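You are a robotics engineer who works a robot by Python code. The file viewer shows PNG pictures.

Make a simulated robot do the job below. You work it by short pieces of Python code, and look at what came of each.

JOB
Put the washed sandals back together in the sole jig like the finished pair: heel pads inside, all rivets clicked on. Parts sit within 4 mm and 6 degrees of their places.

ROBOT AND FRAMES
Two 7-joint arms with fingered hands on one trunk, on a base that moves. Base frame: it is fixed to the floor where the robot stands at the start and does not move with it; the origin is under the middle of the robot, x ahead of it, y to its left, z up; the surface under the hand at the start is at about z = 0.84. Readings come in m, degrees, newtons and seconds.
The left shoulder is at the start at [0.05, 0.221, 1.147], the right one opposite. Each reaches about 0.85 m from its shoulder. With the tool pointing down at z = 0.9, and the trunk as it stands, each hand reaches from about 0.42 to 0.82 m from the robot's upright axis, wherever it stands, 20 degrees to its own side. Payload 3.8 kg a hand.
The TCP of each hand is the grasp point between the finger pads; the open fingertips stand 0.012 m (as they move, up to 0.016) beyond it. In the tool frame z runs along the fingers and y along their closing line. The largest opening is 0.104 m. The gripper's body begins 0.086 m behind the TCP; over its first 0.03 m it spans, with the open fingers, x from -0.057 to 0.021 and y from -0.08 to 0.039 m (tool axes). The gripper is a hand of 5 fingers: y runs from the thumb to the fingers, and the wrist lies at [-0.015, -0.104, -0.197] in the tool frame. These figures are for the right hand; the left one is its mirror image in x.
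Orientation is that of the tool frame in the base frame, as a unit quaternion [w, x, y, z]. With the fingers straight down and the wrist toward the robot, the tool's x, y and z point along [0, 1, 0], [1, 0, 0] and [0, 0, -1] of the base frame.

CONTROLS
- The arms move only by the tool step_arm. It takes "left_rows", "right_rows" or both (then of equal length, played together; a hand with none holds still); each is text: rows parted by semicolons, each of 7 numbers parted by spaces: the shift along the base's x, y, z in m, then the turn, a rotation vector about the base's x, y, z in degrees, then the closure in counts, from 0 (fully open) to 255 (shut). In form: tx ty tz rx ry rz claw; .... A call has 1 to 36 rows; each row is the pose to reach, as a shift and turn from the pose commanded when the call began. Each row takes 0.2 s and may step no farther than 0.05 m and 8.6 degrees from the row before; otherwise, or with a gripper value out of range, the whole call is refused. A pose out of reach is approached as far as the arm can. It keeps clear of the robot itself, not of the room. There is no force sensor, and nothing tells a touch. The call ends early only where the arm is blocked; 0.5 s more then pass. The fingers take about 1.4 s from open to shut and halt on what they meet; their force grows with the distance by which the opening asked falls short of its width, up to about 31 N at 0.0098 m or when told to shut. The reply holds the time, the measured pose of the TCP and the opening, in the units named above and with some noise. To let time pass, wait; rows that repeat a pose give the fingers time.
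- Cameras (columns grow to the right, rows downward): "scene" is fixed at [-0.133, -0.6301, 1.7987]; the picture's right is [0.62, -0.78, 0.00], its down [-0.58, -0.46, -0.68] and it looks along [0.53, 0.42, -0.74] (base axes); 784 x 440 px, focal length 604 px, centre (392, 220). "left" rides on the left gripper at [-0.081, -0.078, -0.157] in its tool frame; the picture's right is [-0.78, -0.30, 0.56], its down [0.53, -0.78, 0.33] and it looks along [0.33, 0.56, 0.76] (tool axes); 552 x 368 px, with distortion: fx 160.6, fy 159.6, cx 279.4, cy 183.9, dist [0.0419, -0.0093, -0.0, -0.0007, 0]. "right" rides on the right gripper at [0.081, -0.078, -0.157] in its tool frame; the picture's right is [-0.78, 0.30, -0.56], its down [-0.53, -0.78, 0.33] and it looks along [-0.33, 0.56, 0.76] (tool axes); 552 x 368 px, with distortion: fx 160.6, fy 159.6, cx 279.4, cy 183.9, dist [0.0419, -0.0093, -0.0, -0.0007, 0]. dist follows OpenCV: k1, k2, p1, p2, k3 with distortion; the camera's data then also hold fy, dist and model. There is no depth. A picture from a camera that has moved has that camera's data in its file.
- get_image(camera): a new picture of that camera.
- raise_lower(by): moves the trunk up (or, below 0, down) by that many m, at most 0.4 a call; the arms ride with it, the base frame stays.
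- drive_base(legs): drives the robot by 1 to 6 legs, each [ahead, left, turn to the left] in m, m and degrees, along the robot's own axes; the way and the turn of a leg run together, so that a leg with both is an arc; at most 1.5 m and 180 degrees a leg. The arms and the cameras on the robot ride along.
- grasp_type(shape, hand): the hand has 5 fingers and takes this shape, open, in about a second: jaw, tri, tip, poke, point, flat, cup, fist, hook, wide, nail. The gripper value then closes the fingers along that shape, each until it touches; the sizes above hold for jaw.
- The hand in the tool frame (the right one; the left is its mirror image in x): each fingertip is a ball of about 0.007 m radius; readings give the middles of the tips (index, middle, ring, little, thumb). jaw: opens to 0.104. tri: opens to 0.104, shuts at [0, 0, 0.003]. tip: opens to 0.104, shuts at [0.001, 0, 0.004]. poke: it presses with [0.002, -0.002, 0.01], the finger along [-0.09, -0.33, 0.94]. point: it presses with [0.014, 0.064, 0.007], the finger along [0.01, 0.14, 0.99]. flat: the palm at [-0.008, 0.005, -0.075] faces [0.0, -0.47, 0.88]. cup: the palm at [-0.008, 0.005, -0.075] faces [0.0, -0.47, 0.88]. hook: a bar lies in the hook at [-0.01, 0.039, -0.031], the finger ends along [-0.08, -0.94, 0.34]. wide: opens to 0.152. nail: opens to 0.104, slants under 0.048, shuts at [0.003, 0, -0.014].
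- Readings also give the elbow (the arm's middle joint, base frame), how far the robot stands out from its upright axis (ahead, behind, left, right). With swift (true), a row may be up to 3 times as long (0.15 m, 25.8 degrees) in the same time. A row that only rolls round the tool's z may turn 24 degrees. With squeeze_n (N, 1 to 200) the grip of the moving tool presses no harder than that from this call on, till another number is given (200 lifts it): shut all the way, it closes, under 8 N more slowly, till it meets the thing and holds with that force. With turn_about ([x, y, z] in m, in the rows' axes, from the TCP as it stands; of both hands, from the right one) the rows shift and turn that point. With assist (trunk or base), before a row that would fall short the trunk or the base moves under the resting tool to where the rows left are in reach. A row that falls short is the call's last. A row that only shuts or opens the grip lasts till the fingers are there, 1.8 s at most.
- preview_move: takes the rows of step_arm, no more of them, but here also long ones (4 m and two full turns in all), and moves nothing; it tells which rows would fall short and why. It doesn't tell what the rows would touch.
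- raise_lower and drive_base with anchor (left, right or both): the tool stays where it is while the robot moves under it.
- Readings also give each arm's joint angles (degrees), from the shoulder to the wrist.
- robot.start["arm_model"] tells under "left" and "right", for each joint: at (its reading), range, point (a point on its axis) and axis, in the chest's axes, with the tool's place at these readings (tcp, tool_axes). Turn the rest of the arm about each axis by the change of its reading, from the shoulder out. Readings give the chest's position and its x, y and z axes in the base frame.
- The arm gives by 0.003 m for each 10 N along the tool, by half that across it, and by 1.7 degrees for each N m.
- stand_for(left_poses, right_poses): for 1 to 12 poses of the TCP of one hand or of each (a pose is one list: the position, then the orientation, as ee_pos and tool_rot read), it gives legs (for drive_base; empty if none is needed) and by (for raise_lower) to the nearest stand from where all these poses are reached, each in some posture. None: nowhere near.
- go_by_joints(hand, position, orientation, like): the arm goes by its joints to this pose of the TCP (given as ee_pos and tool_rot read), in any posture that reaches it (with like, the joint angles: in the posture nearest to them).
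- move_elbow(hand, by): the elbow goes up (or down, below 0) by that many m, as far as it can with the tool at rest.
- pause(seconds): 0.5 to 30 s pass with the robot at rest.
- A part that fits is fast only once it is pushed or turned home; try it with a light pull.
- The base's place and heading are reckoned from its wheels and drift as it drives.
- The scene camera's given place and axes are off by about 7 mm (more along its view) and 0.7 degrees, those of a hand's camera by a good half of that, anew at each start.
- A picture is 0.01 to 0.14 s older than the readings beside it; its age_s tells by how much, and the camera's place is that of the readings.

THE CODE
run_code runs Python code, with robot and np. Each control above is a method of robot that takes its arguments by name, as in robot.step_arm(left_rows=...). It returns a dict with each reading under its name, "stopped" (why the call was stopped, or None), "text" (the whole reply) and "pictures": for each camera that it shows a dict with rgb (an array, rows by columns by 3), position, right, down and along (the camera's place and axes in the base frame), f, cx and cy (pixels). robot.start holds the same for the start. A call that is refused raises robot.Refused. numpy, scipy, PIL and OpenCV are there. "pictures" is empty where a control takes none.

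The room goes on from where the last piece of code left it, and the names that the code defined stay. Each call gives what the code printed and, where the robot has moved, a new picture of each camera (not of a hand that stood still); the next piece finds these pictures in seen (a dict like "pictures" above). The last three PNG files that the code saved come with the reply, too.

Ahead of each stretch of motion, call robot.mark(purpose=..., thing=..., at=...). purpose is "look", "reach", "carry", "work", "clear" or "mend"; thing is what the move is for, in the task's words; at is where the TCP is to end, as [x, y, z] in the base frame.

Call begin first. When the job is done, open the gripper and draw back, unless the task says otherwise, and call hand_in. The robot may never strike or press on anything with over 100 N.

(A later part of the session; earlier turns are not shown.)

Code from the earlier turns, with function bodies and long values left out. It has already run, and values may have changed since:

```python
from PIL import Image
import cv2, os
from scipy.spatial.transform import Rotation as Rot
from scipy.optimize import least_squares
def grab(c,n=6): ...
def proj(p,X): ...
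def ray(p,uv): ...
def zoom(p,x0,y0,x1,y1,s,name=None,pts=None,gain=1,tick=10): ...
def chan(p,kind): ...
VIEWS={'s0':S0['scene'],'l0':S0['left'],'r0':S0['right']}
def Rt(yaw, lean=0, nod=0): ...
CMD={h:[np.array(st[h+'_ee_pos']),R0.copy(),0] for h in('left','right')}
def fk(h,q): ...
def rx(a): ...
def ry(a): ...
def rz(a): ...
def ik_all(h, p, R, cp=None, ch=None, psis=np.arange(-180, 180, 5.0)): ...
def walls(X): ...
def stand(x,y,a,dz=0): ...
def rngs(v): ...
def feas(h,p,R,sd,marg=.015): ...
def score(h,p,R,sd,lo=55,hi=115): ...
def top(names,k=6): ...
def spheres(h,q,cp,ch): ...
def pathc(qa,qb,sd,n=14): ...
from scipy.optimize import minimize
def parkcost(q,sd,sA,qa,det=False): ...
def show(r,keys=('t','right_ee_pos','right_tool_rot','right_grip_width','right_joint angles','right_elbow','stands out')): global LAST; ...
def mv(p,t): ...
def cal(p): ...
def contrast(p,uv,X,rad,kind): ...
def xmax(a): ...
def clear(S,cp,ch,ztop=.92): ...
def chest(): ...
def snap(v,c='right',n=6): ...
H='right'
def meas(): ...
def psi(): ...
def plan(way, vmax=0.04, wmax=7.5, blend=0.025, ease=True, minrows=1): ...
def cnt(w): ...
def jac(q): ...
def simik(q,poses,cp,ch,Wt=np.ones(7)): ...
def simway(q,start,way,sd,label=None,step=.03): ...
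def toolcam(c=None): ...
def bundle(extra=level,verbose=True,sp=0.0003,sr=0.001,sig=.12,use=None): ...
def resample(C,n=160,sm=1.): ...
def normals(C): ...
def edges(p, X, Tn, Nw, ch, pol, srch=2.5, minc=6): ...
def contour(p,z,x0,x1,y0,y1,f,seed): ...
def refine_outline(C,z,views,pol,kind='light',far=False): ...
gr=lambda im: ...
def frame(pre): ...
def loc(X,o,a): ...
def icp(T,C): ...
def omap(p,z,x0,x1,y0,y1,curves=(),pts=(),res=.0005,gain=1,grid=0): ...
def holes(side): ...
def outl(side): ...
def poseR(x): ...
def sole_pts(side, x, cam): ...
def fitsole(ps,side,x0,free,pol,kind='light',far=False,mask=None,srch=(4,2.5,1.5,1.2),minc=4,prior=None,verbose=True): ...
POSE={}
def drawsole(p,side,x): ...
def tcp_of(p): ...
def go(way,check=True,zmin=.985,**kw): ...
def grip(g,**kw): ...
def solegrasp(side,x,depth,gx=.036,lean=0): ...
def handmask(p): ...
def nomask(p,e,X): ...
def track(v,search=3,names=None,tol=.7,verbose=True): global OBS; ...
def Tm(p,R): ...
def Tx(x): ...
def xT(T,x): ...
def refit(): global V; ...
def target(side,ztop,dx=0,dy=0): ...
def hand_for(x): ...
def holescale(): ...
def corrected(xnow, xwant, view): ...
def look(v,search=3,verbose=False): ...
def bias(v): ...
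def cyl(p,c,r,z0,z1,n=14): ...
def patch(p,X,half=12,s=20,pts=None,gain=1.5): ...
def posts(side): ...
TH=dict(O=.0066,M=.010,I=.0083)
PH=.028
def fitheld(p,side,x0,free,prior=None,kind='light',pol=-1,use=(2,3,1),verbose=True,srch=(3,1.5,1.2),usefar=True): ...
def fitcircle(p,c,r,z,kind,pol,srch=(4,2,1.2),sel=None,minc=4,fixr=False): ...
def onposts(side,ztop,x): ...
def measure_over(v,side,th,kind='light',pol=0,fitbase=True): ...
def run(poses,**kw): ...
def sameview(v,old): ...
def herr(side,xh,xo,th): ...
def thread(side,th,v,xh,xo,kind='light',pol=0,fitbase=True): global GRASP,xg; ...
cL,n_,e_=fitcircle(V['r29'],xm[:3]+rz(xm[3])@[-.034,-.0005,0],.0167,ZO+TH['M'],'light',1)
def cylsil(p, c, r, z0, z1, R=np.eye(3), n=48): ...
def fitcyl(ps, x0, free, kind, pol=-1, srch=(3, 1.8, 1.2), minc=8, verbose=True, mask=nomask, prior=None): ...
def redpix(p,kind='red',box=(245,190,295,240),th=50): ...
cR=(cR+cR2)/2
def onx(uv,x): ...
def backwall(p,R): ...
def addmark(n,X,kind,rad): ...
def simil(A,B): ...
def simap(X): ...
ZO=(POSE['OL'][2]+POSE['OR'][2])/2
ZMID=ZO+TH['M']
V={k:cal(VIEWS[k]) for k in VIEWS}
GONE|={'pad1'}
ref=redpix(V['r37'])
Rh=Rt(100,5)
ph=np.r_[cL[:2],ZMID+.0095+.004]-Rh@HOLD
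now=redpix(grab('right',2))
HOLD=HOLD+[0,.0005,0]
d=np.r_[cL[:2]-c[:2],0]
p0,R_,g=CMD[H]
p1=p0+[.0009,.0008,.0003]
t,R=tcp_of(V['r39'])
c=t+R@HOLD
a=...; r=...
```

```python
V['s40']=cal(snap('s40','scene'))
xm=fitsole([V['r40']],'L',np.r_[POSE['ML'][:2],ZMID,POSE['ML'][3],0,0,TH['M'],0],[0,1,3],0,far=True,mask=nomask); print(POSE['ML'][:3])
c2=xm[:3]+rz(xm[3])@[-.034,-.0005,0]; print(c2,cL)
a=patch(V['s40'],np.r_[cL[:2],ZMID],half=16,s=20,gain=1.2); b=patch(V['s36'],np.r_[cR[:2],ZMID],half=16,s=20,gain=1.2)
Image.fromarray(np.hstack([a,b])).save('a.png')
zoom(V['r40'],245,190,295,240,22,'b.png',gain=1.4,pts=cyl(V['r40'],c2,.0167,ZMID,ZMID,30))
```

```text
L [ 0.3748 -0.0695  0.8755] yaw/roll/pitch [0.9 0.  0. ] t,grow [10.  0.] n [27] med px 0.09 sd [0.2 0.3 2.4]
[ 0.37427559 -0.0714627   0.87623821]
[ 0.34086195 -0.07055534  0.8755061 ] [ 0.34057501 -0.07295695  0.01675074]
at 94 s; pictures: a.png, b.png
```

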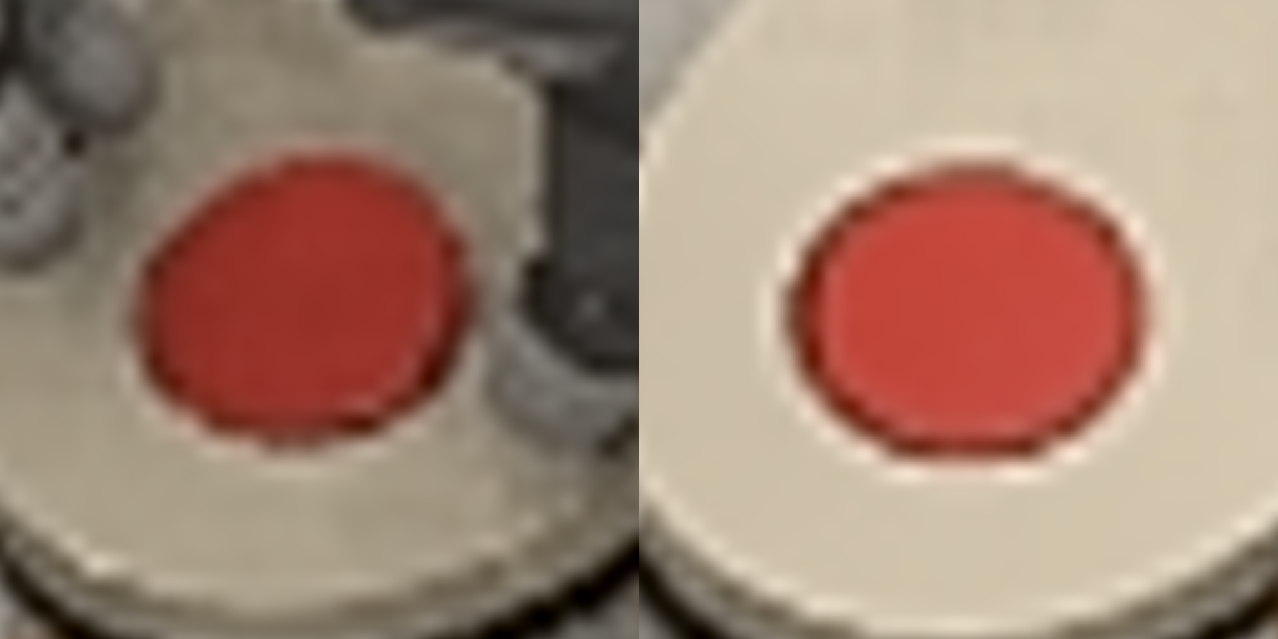

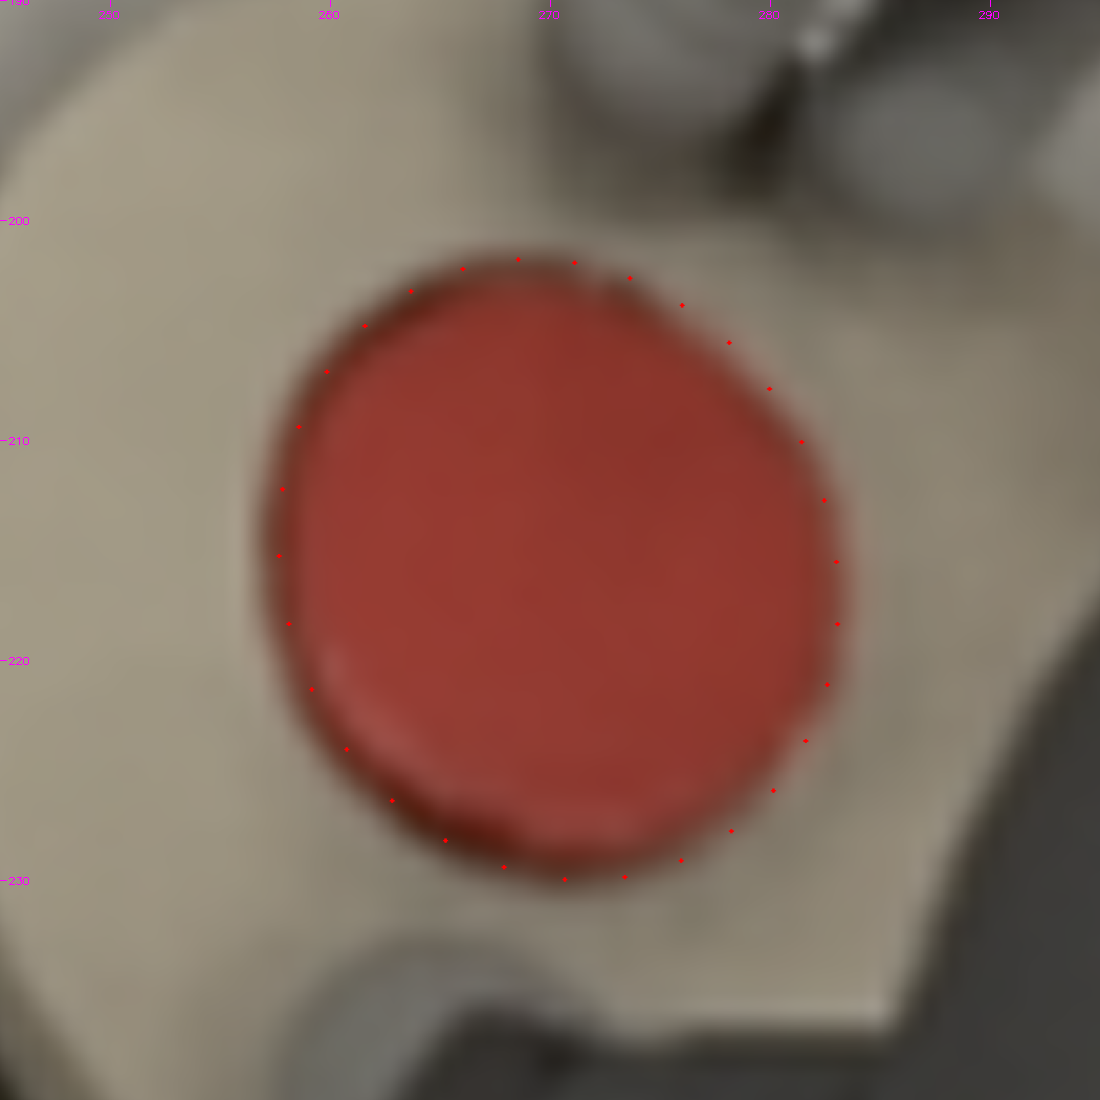

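```python
def tiltpad(x): 
    Rr=Rot.from_rotvec([x[3],x[4],0]).as_matrix(); a=np.linspace(0,2*np.pi,40,endpoint=False); N=np.stack([np.cos(a),np.sin(a),0*a],1)@Rr.T; return x[:3]+N*.0143,np.cross(Rr[:,2],N),N
def redtop(p):
    f=p['f32']; return f[...,0]-f[...,1]
res=[]
for roll in(0,-.15,-.3):
    x=np.r_[c2[:2],ZMID+abs(roll)*.015,roll,0]
    for sr in(2.5,1.5,1.2):
        D=[]
        for v in('r40','s40'):
            X,T,N=tiltpad(x); e,n,ok,g=edges(V[v],X,T,N,redtop(V[v]),-1,sr,6); ok&=X[:,2]>ZMID-.0015; D.append((V[v],e,n,ok))
        s=least_squares(lambda y:np.concatenate([((proj(p,tiltpad(y)[0])-e)*n).sum(1)[ok]/.2 for p,e,n,ok in D]),x,loss='cauchy',x_scale=[1e-3]*3+[.05]*2); x=s.x
    print((x[:3]-c2).round(4),np.degrees(x[3:]).round(1),np.median(np.abs(s.fun)).round(2)*.2,len(s.fun))
a=patch(V['s40'],c2,half=16,s=20,gain=1.2,pts=proj(V['s40'],tiltpad(x)[0])); b=patch(V['r40'],c2,half=20,s=16,gain=1.2,pts=proj(V['r40'],tiltpad(x)[0]))
Image.fromarray(np.hstack([a,b])).save('a.png')
t,R=tcp_of(V['r40']); print((VIEWS['r40']['tips']@R.T+t-c2).round(4))
```

```text
[-0.0035 -0.0053  0.0099] [  7.7 -12.3] 0.18000000000000002 80
[-0.0035 -0.0053  0.0099] [  7.7 -12.3] 0.18000000000000002 80
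[-0.0035 -0.0053  0.0099] [  7.7 -12.3] 0.18000000000000002 80
[[-0.0143  0.0224  0.0113]
 [ 0.0022  0.0299  0.0106]
 [ 0.0291 -0.0046  0.0694]
 [ 0.0423 -0.0044  0.0748]
 [ 0.0042 -0.032   0.0118]]
at 94 s; pictures: a.png
```

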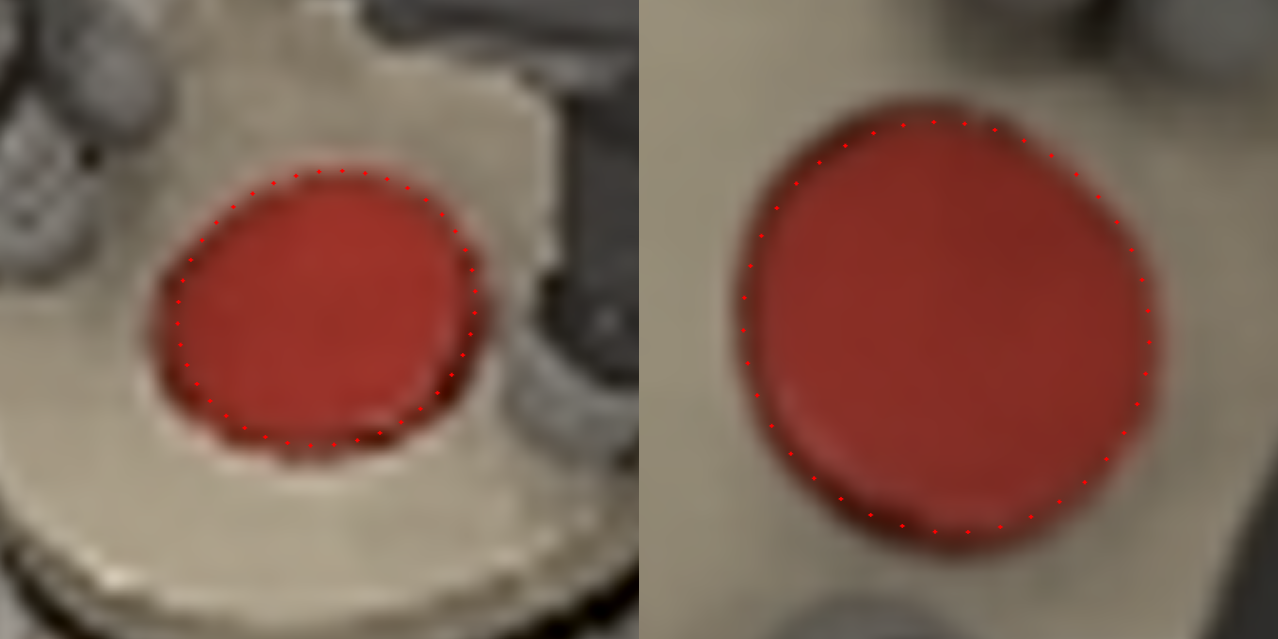

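```python
def redmask(p,c,half):
    u,v=proj(p,c); g=np.arange(-half,half,.34); U,W=np.meshgrid(u+g,v+g); f=p['f32']; ch=((f[...,0]-f[...,1])/(f[...,0]+f[...,1]+10)).astype('f4')
    return ray(p,np.stack([U,W],-1)),np.clip((cv2.remap(ch,U.astype('f4'),W.astype('f4'),cv2.INTER_CUBIC)-.08)/.3,0,1)
RM=[(V[v],)+redmask(V[v],c2,h) for v,h in(('r40',19),('s40',12))]
def rend(p,d,c,n,hole,r=.0151,h=.009):
    o=p['position']; t0=((c-o)@n)/(d@n); hit=np.zeros(d.shape[:2],bool)
    tr=(ZMID-o[2])/d[...,2]; inh=np.linalg.norm((o+d*tr[...,None])[...,:2]-hole,axis=-1)<.0167
    for k in np.linspace(0,h,6):
        t=((c-n*k-o)@n)/(d@n); X=o+d*t[...,None]; ok=np.linalg.norm(X-(c-n*k),axis=-1)<r
        hit|=ok&((X[...,2]>ZMID)|(inh&(np.linalg.norm(X[...,:2]-hole,axis=-1)<.0167)))
    return cv2.GaussianBlur(hit.astype('f4'),(0,0),2.2)
out=[]
for th in(0,6,12,17):
  for ph_ in(np.arange(0,360,30) if th else [0]):
    u=np.array([np.cos(np.radians(ph_)),np.sin(np.radians(ph_)),0]); n=np.array([0,0,1.])*np.cos(np.radians(th))-u*np.sin(np.radians(th))
    def cost(x):
        hole=c2[:2]+x[:2]*1e-3; cb=np.r_[hole+x[2:4]*1e-3,ZO+.0151*np.sin(np.radians(th))]
        return sum(((rend(p,d,cb+n*.009,n,hole)-m)**2).mean() for p,d,m in RM)+2e-4*(x[:2]**2).sum()
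    s=minimize(cost,np.r_[0,0,u[:2]*th/8],method='Nelder-Mead',options=dict(maxfev=60,initial_simplex=np.r_[0,0,u[:2]*th/8]+np.vstack([np.zeros(4),np.eye(4)])))
    out.append((round(s.fun,4),th,int(ph_),s.x.round(1).tolist()))
for o in sorted(out)[:8]: print(o)
print([o for o in out if o[1]==0])
```

```text
(np.float64(0.0178), 17, 0, [-0.4, -0.6, 1.6, 0.1])
(np.float64(0.0184), 17, 90, [-0.2, -0.5, -0.1, 1.3])
(np.float64(0.0185), 17, 330, [-0.4, -0.6, 1.6, -0.1])
(np.float64(0.0191), 17, 30, [-0.3, -0.5, 1.2, 0.4])
(np.float64(0.02), 12, 0, [-0.4, -0.5, 1.7, 0.8])
(np.float64(0.0203), 17, 60, [0.1, -0.7, 0.4, 1.2])
(np.float64(0.0203), 17, 120, [-0.1, -0.9, -0.5, 1.8])
(np.float64(0.0204), 12, 330, [-0.2, -0.5, 1.6, 0.6])
[(np.float64(0.0376), 0, 0, [0.4, -0.0, 1.0, 1.9])]
at 94 s; pictures: none, as the robot has not moved
```

```python
p0,R_,g=CMD[H]; th0=np.array([.0042,-.032])
def at(x,y,dz): return p0+np.r_[np.array([x,y])-th0,dz]
robot.mark(purpose='mend',thing='heel pad (push its raised edge off the rim)',at=at(.016,0,.003).round(3).tolist())
r=run([(at(.007,-.028,.011),R_,g),(at(.018,-.014,.014),R_,g),(at(.028,-.001,.009),R_,g),(at(.027,0,.003),R_,g),(at(.021,0,.003),R_,g),(at(.0155,0,.003),R_,g)])
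look('r41',verbose=True); V['s41']=cal(snap('s41','scene'))
t,R=tcp_of(V['r41']); print((VIEWS['r41']['tips']@R.T+t-c2).round(4)[4])
Image.fromarray(np.hstack([patch(V['s41'],c2,half=20,s=16,gain=1.2),patch(V['r41'],c2,half=32,s=10,gain=1.2)])).save('a.png')
```

```text
t 96.3 stop None pos [ 0.3517 -0.0442  0.8927] err [ 2.3 -1.2  2. ] rot [-0.13 -0.18 -0.11] w 0.0421 psi 99.9 elbow [0.1343, -0.3349, 1.1212] q [87.8, 132.5, -78.0, 128.4, 134.0, -69.7, -65.3]
r41 5 ['IL_C', 'pL_FR', 'pL_RR', 'pL_H', 'pR_RL'] [ 0.7  1.1  0.5 -1.4 -0.2  0.4]
[ 0.0146 -0.001   0.0135]
at 96 s; pictures: scene, right, a.png
```

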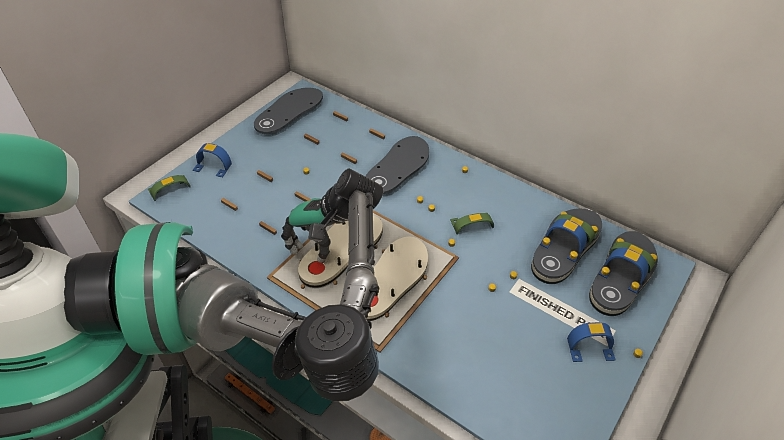

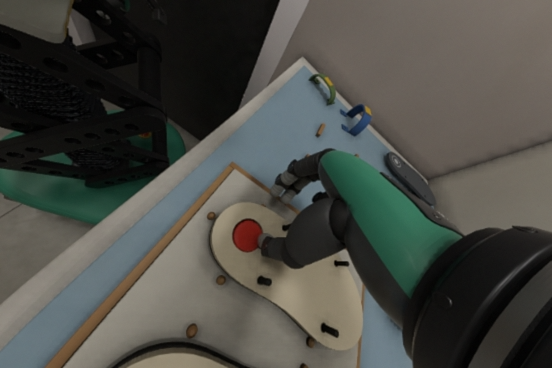

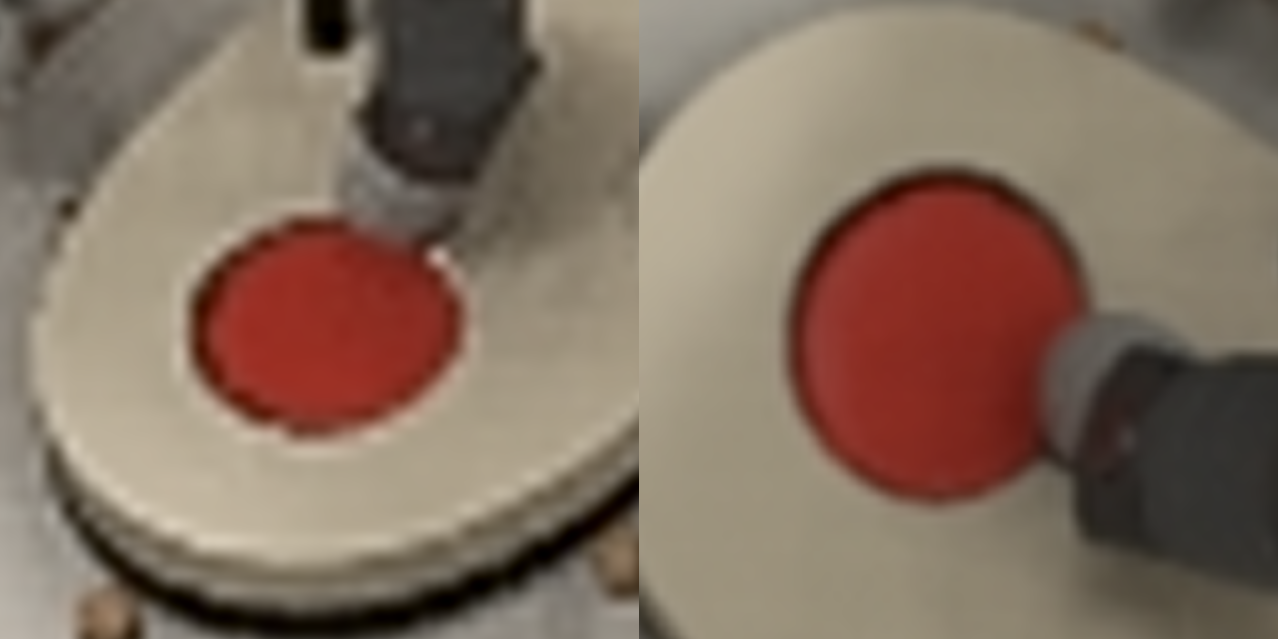

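```python
o,a=frame('IR'); POSE['IR']=np.r_[o,a,0,0,TH['I'],0]
pg,Rg=solegrasp('R',POSE['IR'],.002,gx=.039,lean=4); print(pg)
robot.mark(purpose='reach',thing='right insole',at=pg.round(3).tolist())
p0,R_,g=CMD[H]; B0=np.array([.0012,0,.0016]); g2=cnt(.096)
r=go([(p0+[0,0,.035],R_,g,.025),(pg+[-.02,0,.055],Rg,g2),(pg+[0,0,.03],Rg,g2,.03),(pg-B0,Rg,g2,.02)])
look('r42',verbose=True); V['s42']=cal(snap('s42','scene'))
xg=fitheld(V['r42'],'R',POSE['IR'],[0,1,2,3],pol=1); t=tcp_of(V['r42'])[0]; print('tcp-top',(t-xg[:3]).round(4),(t-pg).round(4))
if -.002<t[2]-xg[2]<.003:
    GONE|={'IR_FL','IR_FR','IR_RL','IR_RR','IR_C'}
    r=grip(255,squeeze_n=15); print(r['right_fingertips'])
    sameview('r43','r42'); xg2=fitheld(V['r43'],'R',xg,[0,1,2,3,4,5],pol=1)
    zoom(V['r43'],140,130,360,320,6,'a.png',gain=1.5,pts=drawsole(V['r43'],'R',xg2))
zoom(V['s42'],285,205,440,330,8,'b.png',gain=1.2,pts=proj(V['s42'],np.vstack([posts('L'),posts('R')])+[0,0,PH]))
```

```text
[ 0.68252265 -0.00597486  0.86944472]
t 99.3 stop None pos [ 0.684  -0.0073  0.8668] err [ 2.7 -1.3 -1. ] rot [-0.21 -0.02  0.01] w 0.0965 psi 71.6 elbow [0.3633, -0.1479, 1.0435] q [85.9, 69.2, -56.0, 38.3, 108.2, -86.1, -82.1]
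r42 8 ['IR_RL', 'IR_RR', 'IR_C', 'IL_FR', 'IL_RR', 'IL_C', 'r1', 'r3'] [ 0.9  0.3 -0.1  0.3 -0.6  0.5]
R [ 0.6439 -0.0067  0.868 ] yaw/roll/pitch [2.73 0.   0.  ] n 46 med 0.06 holes [(2, [257.43, 172.18], [0.01, 0.17]), (3, [232.95, 220.71], [0.01, -0.06])]
tcp-top [ 0.039  -0.0002  0.0004] [ 0.0004 -0.001  -0.0011]
t 100.4 stop None pos [ 0.6841 -0.0075  0.8673] err [ 2.8 -1.5 -0.5] rot [-0.21 -0.13  0.01] w 0.0853 psi 71.6 elbow [0.363, -0.1467, 1.0436] q [85.9, 69.3, -56.0, 38.4, 108.2, -86.1, -82.1]
[[0.0082, 0.0454, 0.0032], [-0.0098, 0.0499, 0.0039], [-0.0245, -0.0073, -0.0549], [-0.037, -0.0078, -0.062], [0.0001, -0.0545, 0.0025]]
R [ 0.6444 -0.013   0.8692] yaw/roll/pitch [ 3.13 -0.03  0.82] n 57 med 0.06 holes [(2, [255.84, 176.1], [-0.02, 0.15]), (3, [230.57, 227.25], [0.0, -0.01])]
at 100 s; pictures: scene, right, a.png, b.png
```

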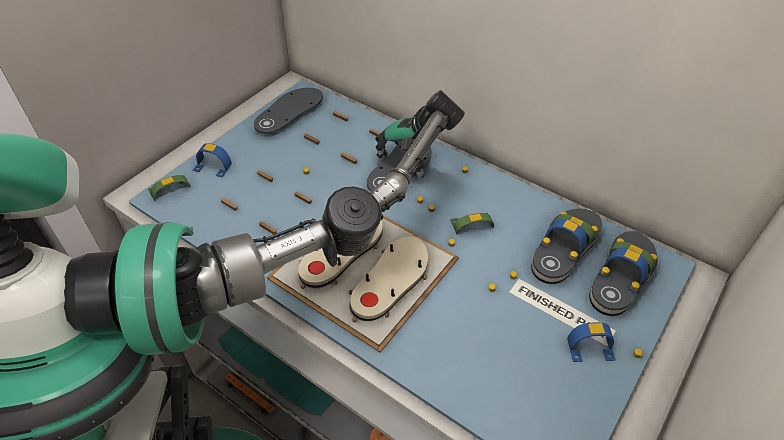

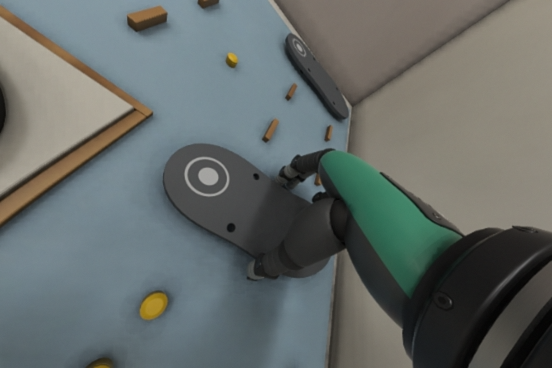

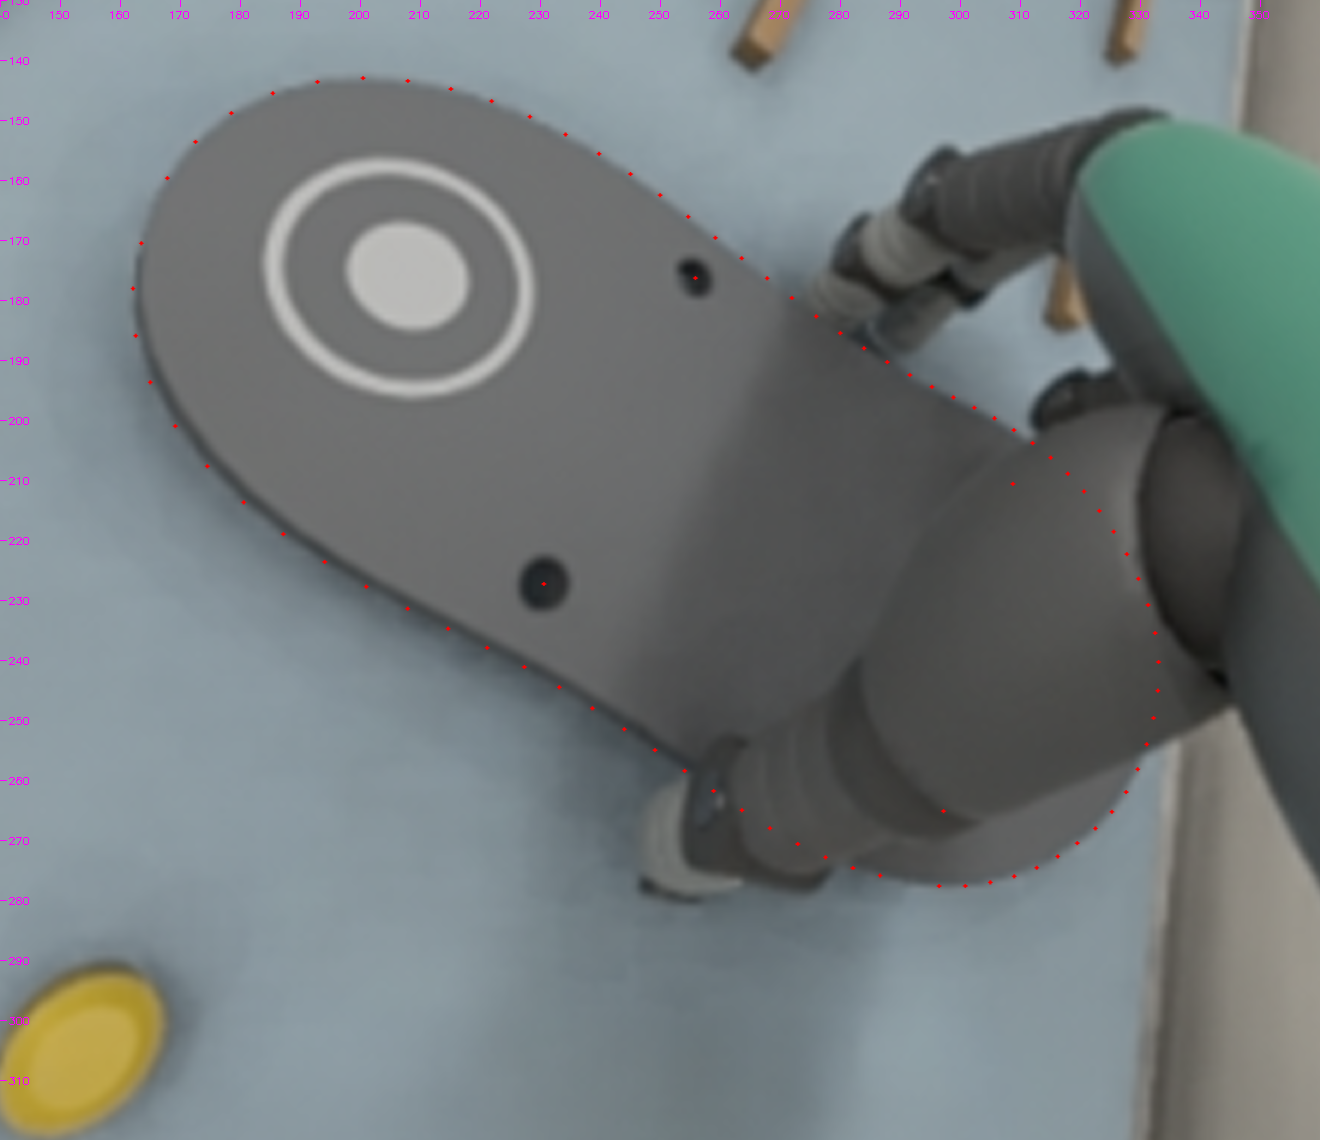

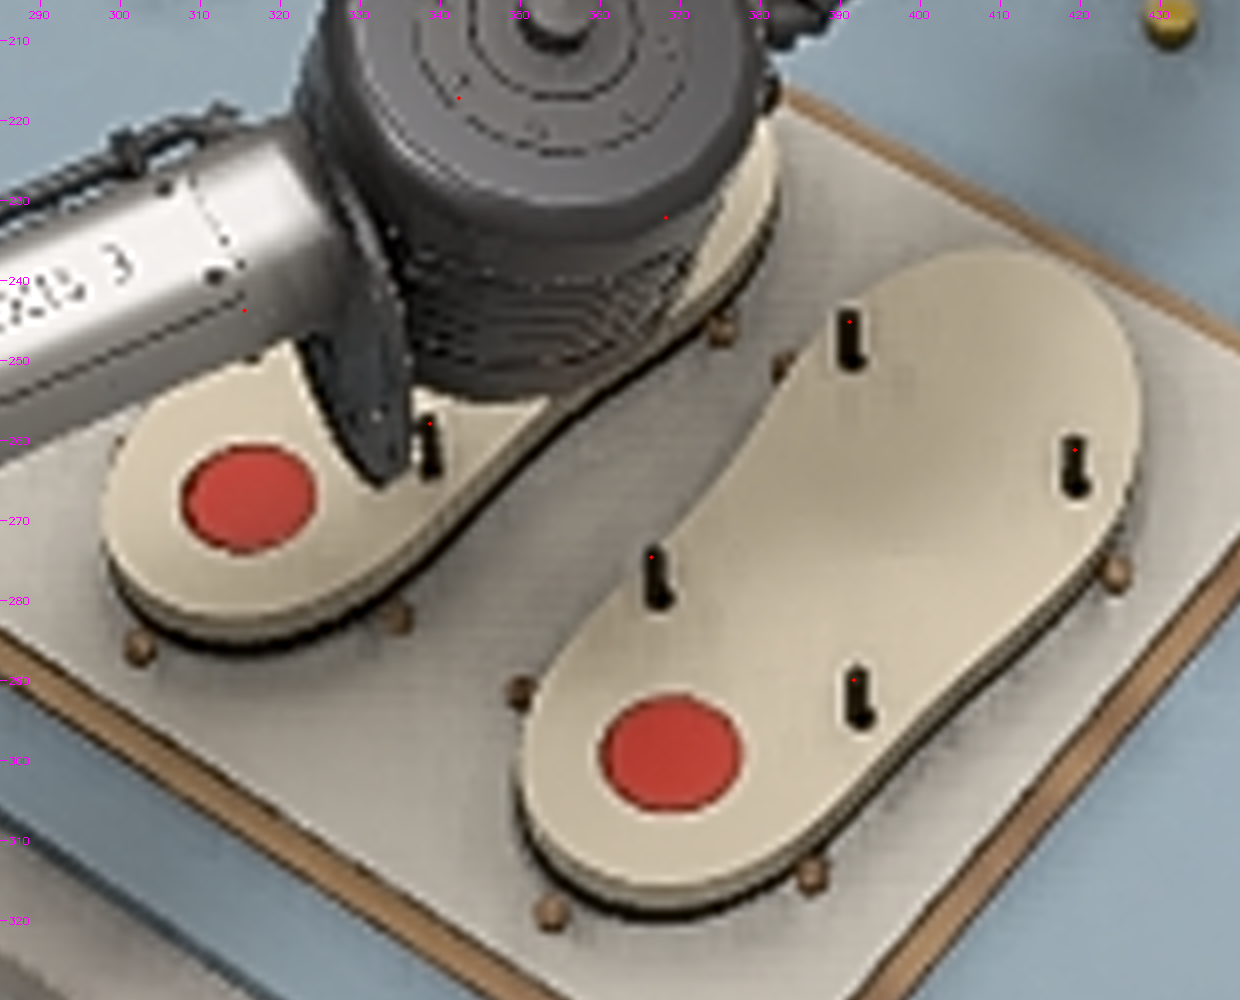

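```python
def postsil(p,c,zlo,r=.0025,zt=None):
    zt=ZO+PH if zt is None else zt
    d=np.r_[c[:2]-p['position'][:2],0]; d/=np.linalg.norm(d); s=np.array([-d[1],d[0],0]); X=[];T=[];N=[]
    for a in np.radians(np.arange(-75,76,25)):
        n=d*np.cos(a)+s*np.sin(a); X.append(np.r_[c[:2],zt]+n*r); N.append(n); T.append(np.array([-n[1],n[0],0]))
    for z in np.arange(zt-.001,zlo,-.002):
        for sg in(1,-1): X.append(np.r_[c[:2],z]+s*sg*r); N.append(s*sg); T.append(np.array([0,0,1.]))
    return np.array(X),np.array(T),np.array(N)
def fitposts(ps,side,x0,zlo,which=range(4),verbose=True,rigid=True,srch=(2,1.2),minc=6):
    x=np.r_[x0[0],x0[1],x0[3],.0025]; Hs=holes(side)
    def cs(x): return Hs@rz(x[2])[:2,:2].T+x[:2]
    for sr in srch:
        D=[]
        for p in ps:
            for i in which:
                X,T,N=postsil(p,cs(x)[i],zlo,x[3]); e,n,ok,g=edges(p,X,T,N,chan(p,'light'),1,sr,minc); ok&=nomask(p,e,X)
                if ok.sum()>=.6*len(ok): D.append((p,i,e,n,ok))
        if not D: return None
        def f(v): return np.concatenate([((proj(p,postsil(p,cs(v)[i],zlo,v[3])[0])-e)*n).sum(1)[ok]/.15 for p,i,e,n,ok in D]+[(v-np.r_[x0[0],x0[1],x0[3],.0025])/[.002,.002,.01,.0004]])
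        s=least_squares(f,x,loss='cauchy',x_scale=1e-3); x=s.x
    y=np.array(x0,float); y[[0,1,3]]=x[:3]
    if verbose: print('posts',side,y[:2].round(4),np.degrees(y[3]).round(2),'r',(x[3]*1e3).round(2),'used',[d[1] for d in D],'med',(np.median(np.abs(s.fun))*.15).round(2),'shift',((y-x0)[:2]*1e3).round(1),np.degrees(y[3]-x0[3]).round(2))
    return y
for v in('r24','r29','r30','r31','r33','r35','r38','r41','s36','s42'):
    print(v,end=' '); fitposts([V[v]],'R',POSE['OR'],ZMID+.005)
for v in('r29','r30','r40','r41','s36'):
    print(v,end=' '); fitposts([V[v]],'L',POSE['OL'],ZMID+.005)
xi=fitsole([V['r25'],V['r42']],'R',POSE['IR'],[0,1,2,3,6],1,mask=nomask)
```

```text
r24 posts R [ 0.3806 -0.1974] 2.9 r 2.77 used [2, 3] med 0.06 shift [ 0.1 -0.3] 0.21
r29 posts R [ 0.3808 -0.1973] 2.78 r 2.88 used [0, 2] med 0.14 shift [ 0.3 -0.2] 0.09
r30 posts R [ 0.3808 -0.1978] 2.65 r 2.76 used [0, 1, 3] med 0.12 shift [ 0.4 -0.7] -0.04
r31 posts R [ 0.3814 -0.1974] 3.04 r 2.76 used [0, 1] med 0.09 shift [ 0.9 -0.3] 0.34
r33 posts R [ 0.3803 -0.197 ] 2.6 r 2.75 used [0, 1, 3] med 0.09 shift [-0.1  0.1] -0.1
r35 posts R [ 0.3809 -0.1969] 2.66 r 2.71 used [0, 1] med 0.06 shift [0.4 0.2] -0.03
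r38 posts R [ 0.3809 -0.1977] 2.68 r 2.81 used [2] med 0.06 shift [ 0.5 -0.6] -0.02
r41 s36 posts R [ 0.3813 -0.1972] 3.29 r 2.74 used [0, 1, 2, 3] med 0.09 shift [ 0.8 -0.1] 0.59
s42 posts R [ 0.3813 -0.1972] 3.29 r 2.74 used [0, 1, 2, 3] med 0.08 shift [ 0.9 -0.1] 0.59
r29 posts L [ 0.375  -0.0712] 2.02 r 2.78 used [2, 3] med 0.05 shift [ 0.5 -0.2] -0.39
r30 r40 posts L [ 0.3742 -0.0718] 2.3 r 2.73 used [1] med 0.05 shift [-0.4 -0.9] -0.11
r41 posts L [ 0.3746 -0.0705] 1.43 r 2.76 used [0, 1, 3] med 0.08 shift [0.1 0.5] -0.99
s36 posts L [ 0.3748 -0.0714] 1.86 r 2.73 used [0, 1, 2, 3] med 0.09 shift [ 0.3 -0.4] -0.56
R [ 0.6439 -0.0064  0.8677] yaw/roll/pitch [2.63 0.   0.  ] t,grow [8.6 0. ] n [71, 82] med px 0.12 sd [0.  0.  0.1 0.6 0.2]
at 100 s; pictures: none, as the robot has not moved
```

```python
POSE['OR']=fitposts([V[v] for v in('r33','r35','r38','r24','r29')],'R',POSE['OR'],ZMID+.005)
POSE['OL']=fitposts([V['r41']],'L',POSE['OL'],ZMID+.005)
xg=xg2.copy(); xg[4:6]*=.5; GRASP=np.linalg.inv(Tm(*tcp_of(V['r43'])))@Tx(xg)
ph,Rh=hand_for(onposts('R',ZO+PH+TH['I']+.004,xg)); print(ph)
robot.mark(purpose='carry',thing='right insole onto the posts',at=(ph-[0,0,.022]).round(3).tolist())
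p0,R_=CMD[H][:2]
r=go([(p0+[0,0,.02],R_,255,.02),(p0+[-.015,-.01,.052],R_,255,.03),((*ph[:2],.924),Rh,255),(ph-[.001,0,.001],Rh,255,.012)]); print(r['right_fingertips'])
def measure_over(v,side,th,kind='light',pol=0,fitbase=False,loose=1):
    p=look(v,verbose=True); xp=xT(Tm(*tcp_of(p))@GRASP,xg); print('pred',xp[:3].round(4),np.degrees(xp[3:6]).round(2))
    xh=fitheld(p,side,xp,[0,1,2,3,4,5],prior=np.array([.001,.001,.0007,.006,.008,.008])*loose,kind=kind,pol=pol,srch=(4,2.1,1.2) if loose>1 else (2.1,1.2))
    xo=POSE['O'+side]; print('hole - post top (mm)',(herr(side,xh,xo,th)*1e3).round(1).tolist())
    zoom(p,140,120,370,320,6,'a.png',gain=1.3,pts=drawsole(p,side,xh))
    return xh,xo
xh,xo=measure_over('r44','R',TH['I'],pol=1,loose=3)
```

```text
posts R [ 0.3806 -0.1974] 2.86 r 2.78 used [0, 1, 3, 0, 1, 2, 2, 3, 0, 2] med 0.13 shift [ 0.2 -0.2] 0.17
posts L [ 0.3746 -0.0705] 1.43 r 2.76 used [0, 1, 3] med 0.08 shift [0.1 0.5] -0.99
[ 0.4191546  -0.19150844  0.9052345 ]
t 103.5 stop None pos [ 0.4172 -0.1918  0.9052] err [-1.  -0.3  1. ] rot [-0.23 -0.07  0.18] w 0.0842 psi 99.5 elbow [0.097, -0.3383, 1.1223] q [89.5, 140.1, -81.5, 107.3, 136.2, -77.1, -86.9]
[[0.0092, 0.0442, 0.0042], [-0.0087, 0.0464, 0.0037], [-0.0261, -0.0055, -0.0651], [-0.037, -0.0062, -0.0706], [0.0005, -0.0517, 0.0038]]
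r44 7 ['IL_C', 'pL_H', 'pR_FR', 'pR_RR', 'pR_H', 'r1', 'r5'] [-0.1  0.6 -0.2 -2.8 -0.8 -0.6]
pred [ 0.3793 -0.1979  0.906 ] [ 2.99 -0.26 -0.27]
R [ 0.3801 -0.1964  0.9045] yaw/roll/pitch [ 3.41  0.08 -0.76] n 51 med 0.08 holes [(2, [256.75, 175.65], [-0.56, 0.33]), (3, [231.62, 226.46], [0.01, -0.01])]
hole - post top (mm) [[-0.8, 1.7, 3.9], [-0.2, 1.8, 3.8], [-0.7, 0.9, 2.8], [-0.1, 0.9, 2.7]]
at 103 s; pictures: scene, right, a.png
```

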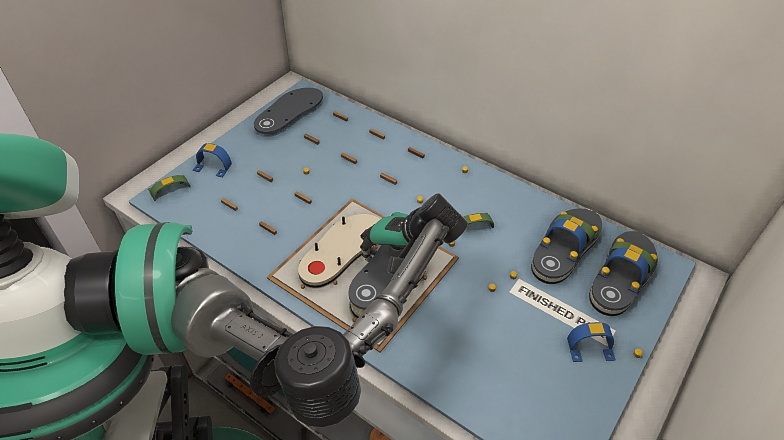

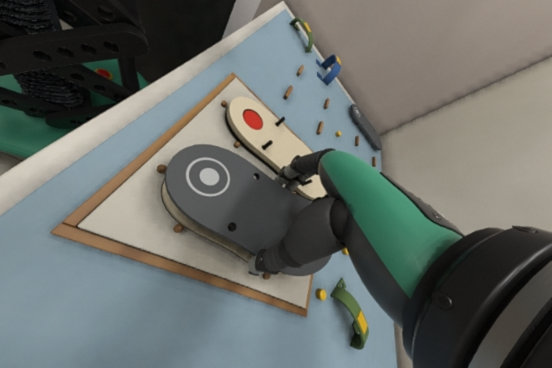

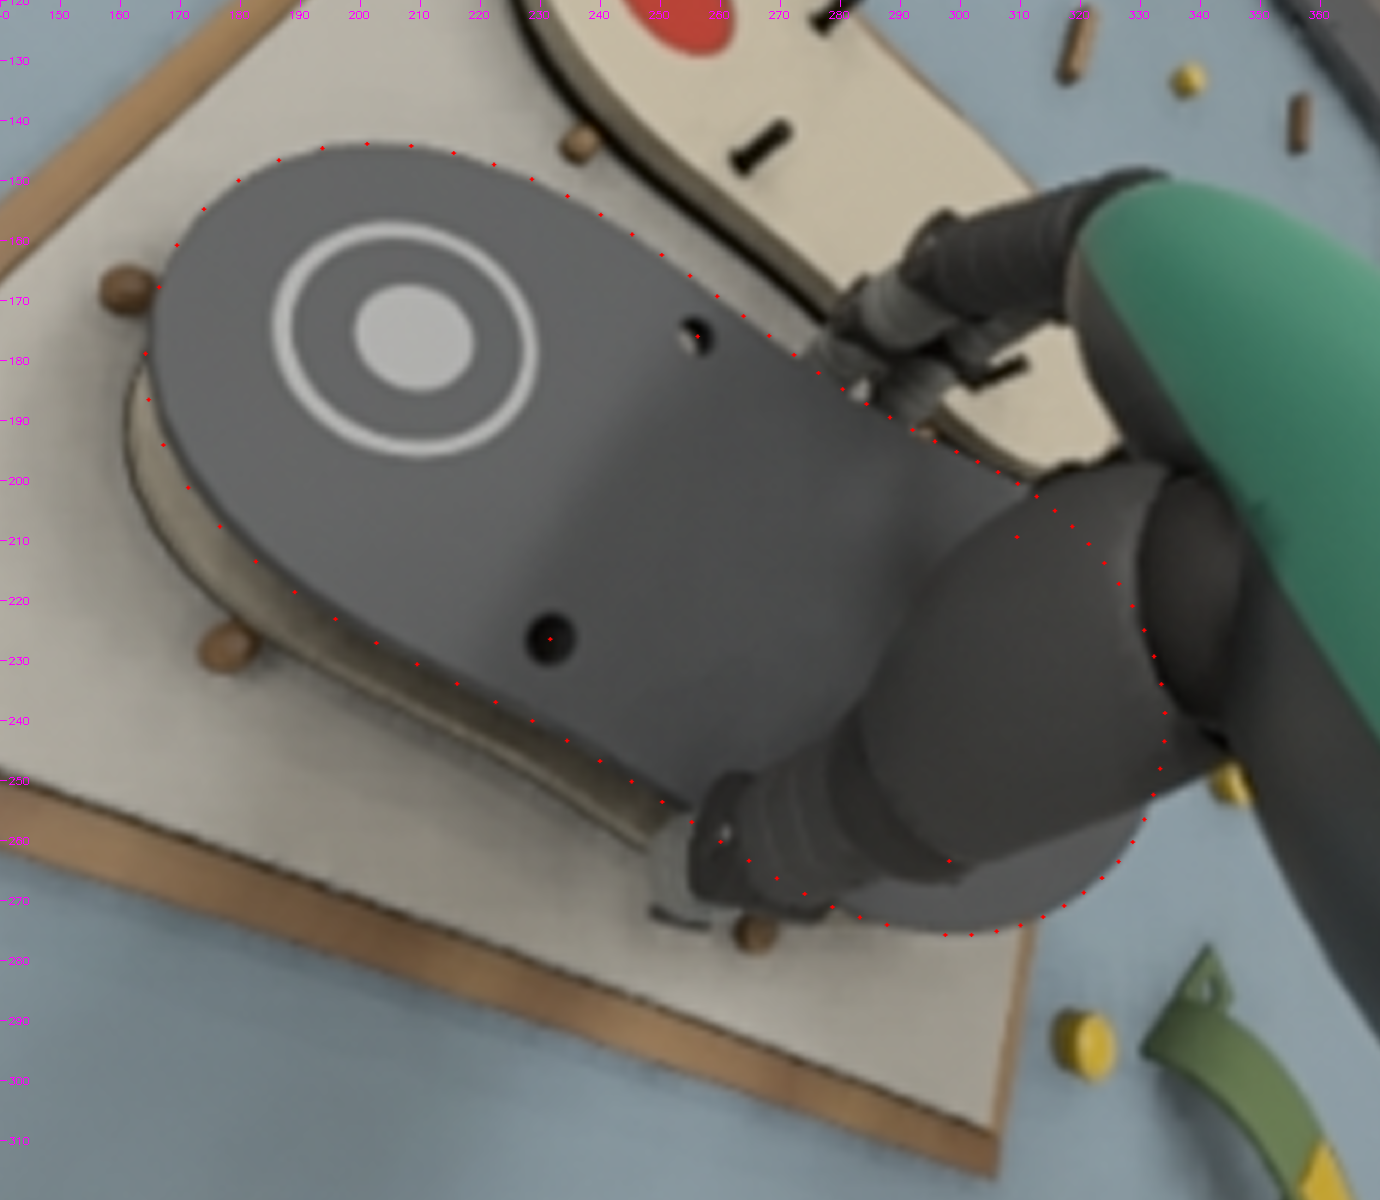

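```python
import inspect
robot.mark(purpose='carry',thing='right insole',at=[0.417,-0.193,0.886])
xh,xo=thread('R',TH['I'],'r44',xh,xo,pol=1,fitbase=False)
print(meas())
```

```text
t 104.0 stop None pos [ 0.4197 -0.1941  0.904 ] err [ 1.  -1.3  1. ] rot [-0.49 -0.19  0.14] w 0.0839 psi 99.8 elbow [0.098, -0.3391, 1.1222] q [89.2, 139.8, -81.6, 106.8, 136.0, -77.1, -86.5]
r44 6 ['IL_C', 'pL_H', 'pR_RR', 'pR_H', 'r1', 'r5'] [-0.1 -0.8  0.2 -0.1  0.5  0.3]
pred [ 0.3814 -0.1978  0.9041] [ 2.9  -0.23 -0.21]
R [ 0.381  -0.1975  0.9043] yaw/roll/pitch [ 2.3  -0.26 -0.02] n 52 med 0.06 holes [(2, [256.86, 175.38], [-0.55, 0.36]), (3, [231.18, 225.86], [-0.0, -0.0])]
hole - post top (mm) [[0.7, -1.1, 2.4], [0.1, -1.1, 2.7], [0.6, -0.2, 2.4], [0.1, -0.2, 2.7]]
t 104.7 stop None pos [ 0.4206 -0.1931  0.9038] err [ 2.2 -0.9  1.5] rot [-0.43 -0.2   0.04] w 0.0839 psi 99.8 elbow [0.0985, -0.3401, 1.1227] q [89.3, 139.6, -81.8, 106.6, 136.2, -77.4, -86.8]
r44 6 ['IL_C', 'pL_H', 'pR_RR', 'pR_H', 'r1', 'r5'] [ 0.  -0.4 -0.6  1.4  0.8 -0.4]
pred [ 0.3808 -0.1973  0.9029] [2.77 0.13 0.17]
R [ 0.3809 -0.1974  0.9029] yaw/roll/pitch [ 2.81 -0.03  0.25] n 53 med 0.05 holes [(2, [256.78, 175.39], [-0.49, 0.46]), (3, [231.29, 225.97], [-0.01, 0.0])]
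hole - post top (mm) [[0.3, -0.1, 0.7], [0.2, -0.1, 0.7], [0.3, -0.0, 1.1], [0.2, -0.0, 1.1]]
t 105.4 stop None pos [ 0.42   -0.1929  0.8971] err [ 1.8 -0.7  0.7] rot [-0.43 -0.2   0.04] w 0.0839 psi 100.1 elbow [0.0965, -0.3397, 1.1207] q [89.5, 139.5, -82.8, 106.8, 135.9, -76.7, -87.2]
r44 6 ['IL_C', 'pL_H', 'pR_RR', 'pR_H', 'r1', 'r5'] [ 0.6  0.1 -0.5 -2.8  0.5  0.9]
pred [ 0.3809 -0.1973  0.8973] [ 2.66 -0.17  0.09]
R [ 0.381  -0.1974  0.8973] yaw/roll/pitch [ 2.79 -0.18  0.08] n 54 med 0.06 holes [(2, [256.3, 175.94], [-0.01, -0.02]), (3, [231.41, 226.13], [-0.01, 0.01])]
hole - post top (mm) [[0.4, -0.2, -4.7], [0.3, -0.2, -4.5], [0.4, -0.1, -4.6], [0.3, -0.1, -4.4]]
(array([ 0.42  , -0.1929,  0.8971]), array([[-0.99629352, -0.04366568,  0.07411163],
       [-0.04425775,  0.99899987, -0.00636483],
       [-0.07375959, -0.00962125, -0.99722964]]))
at 105 s; pictures: scene, right, a.png
```

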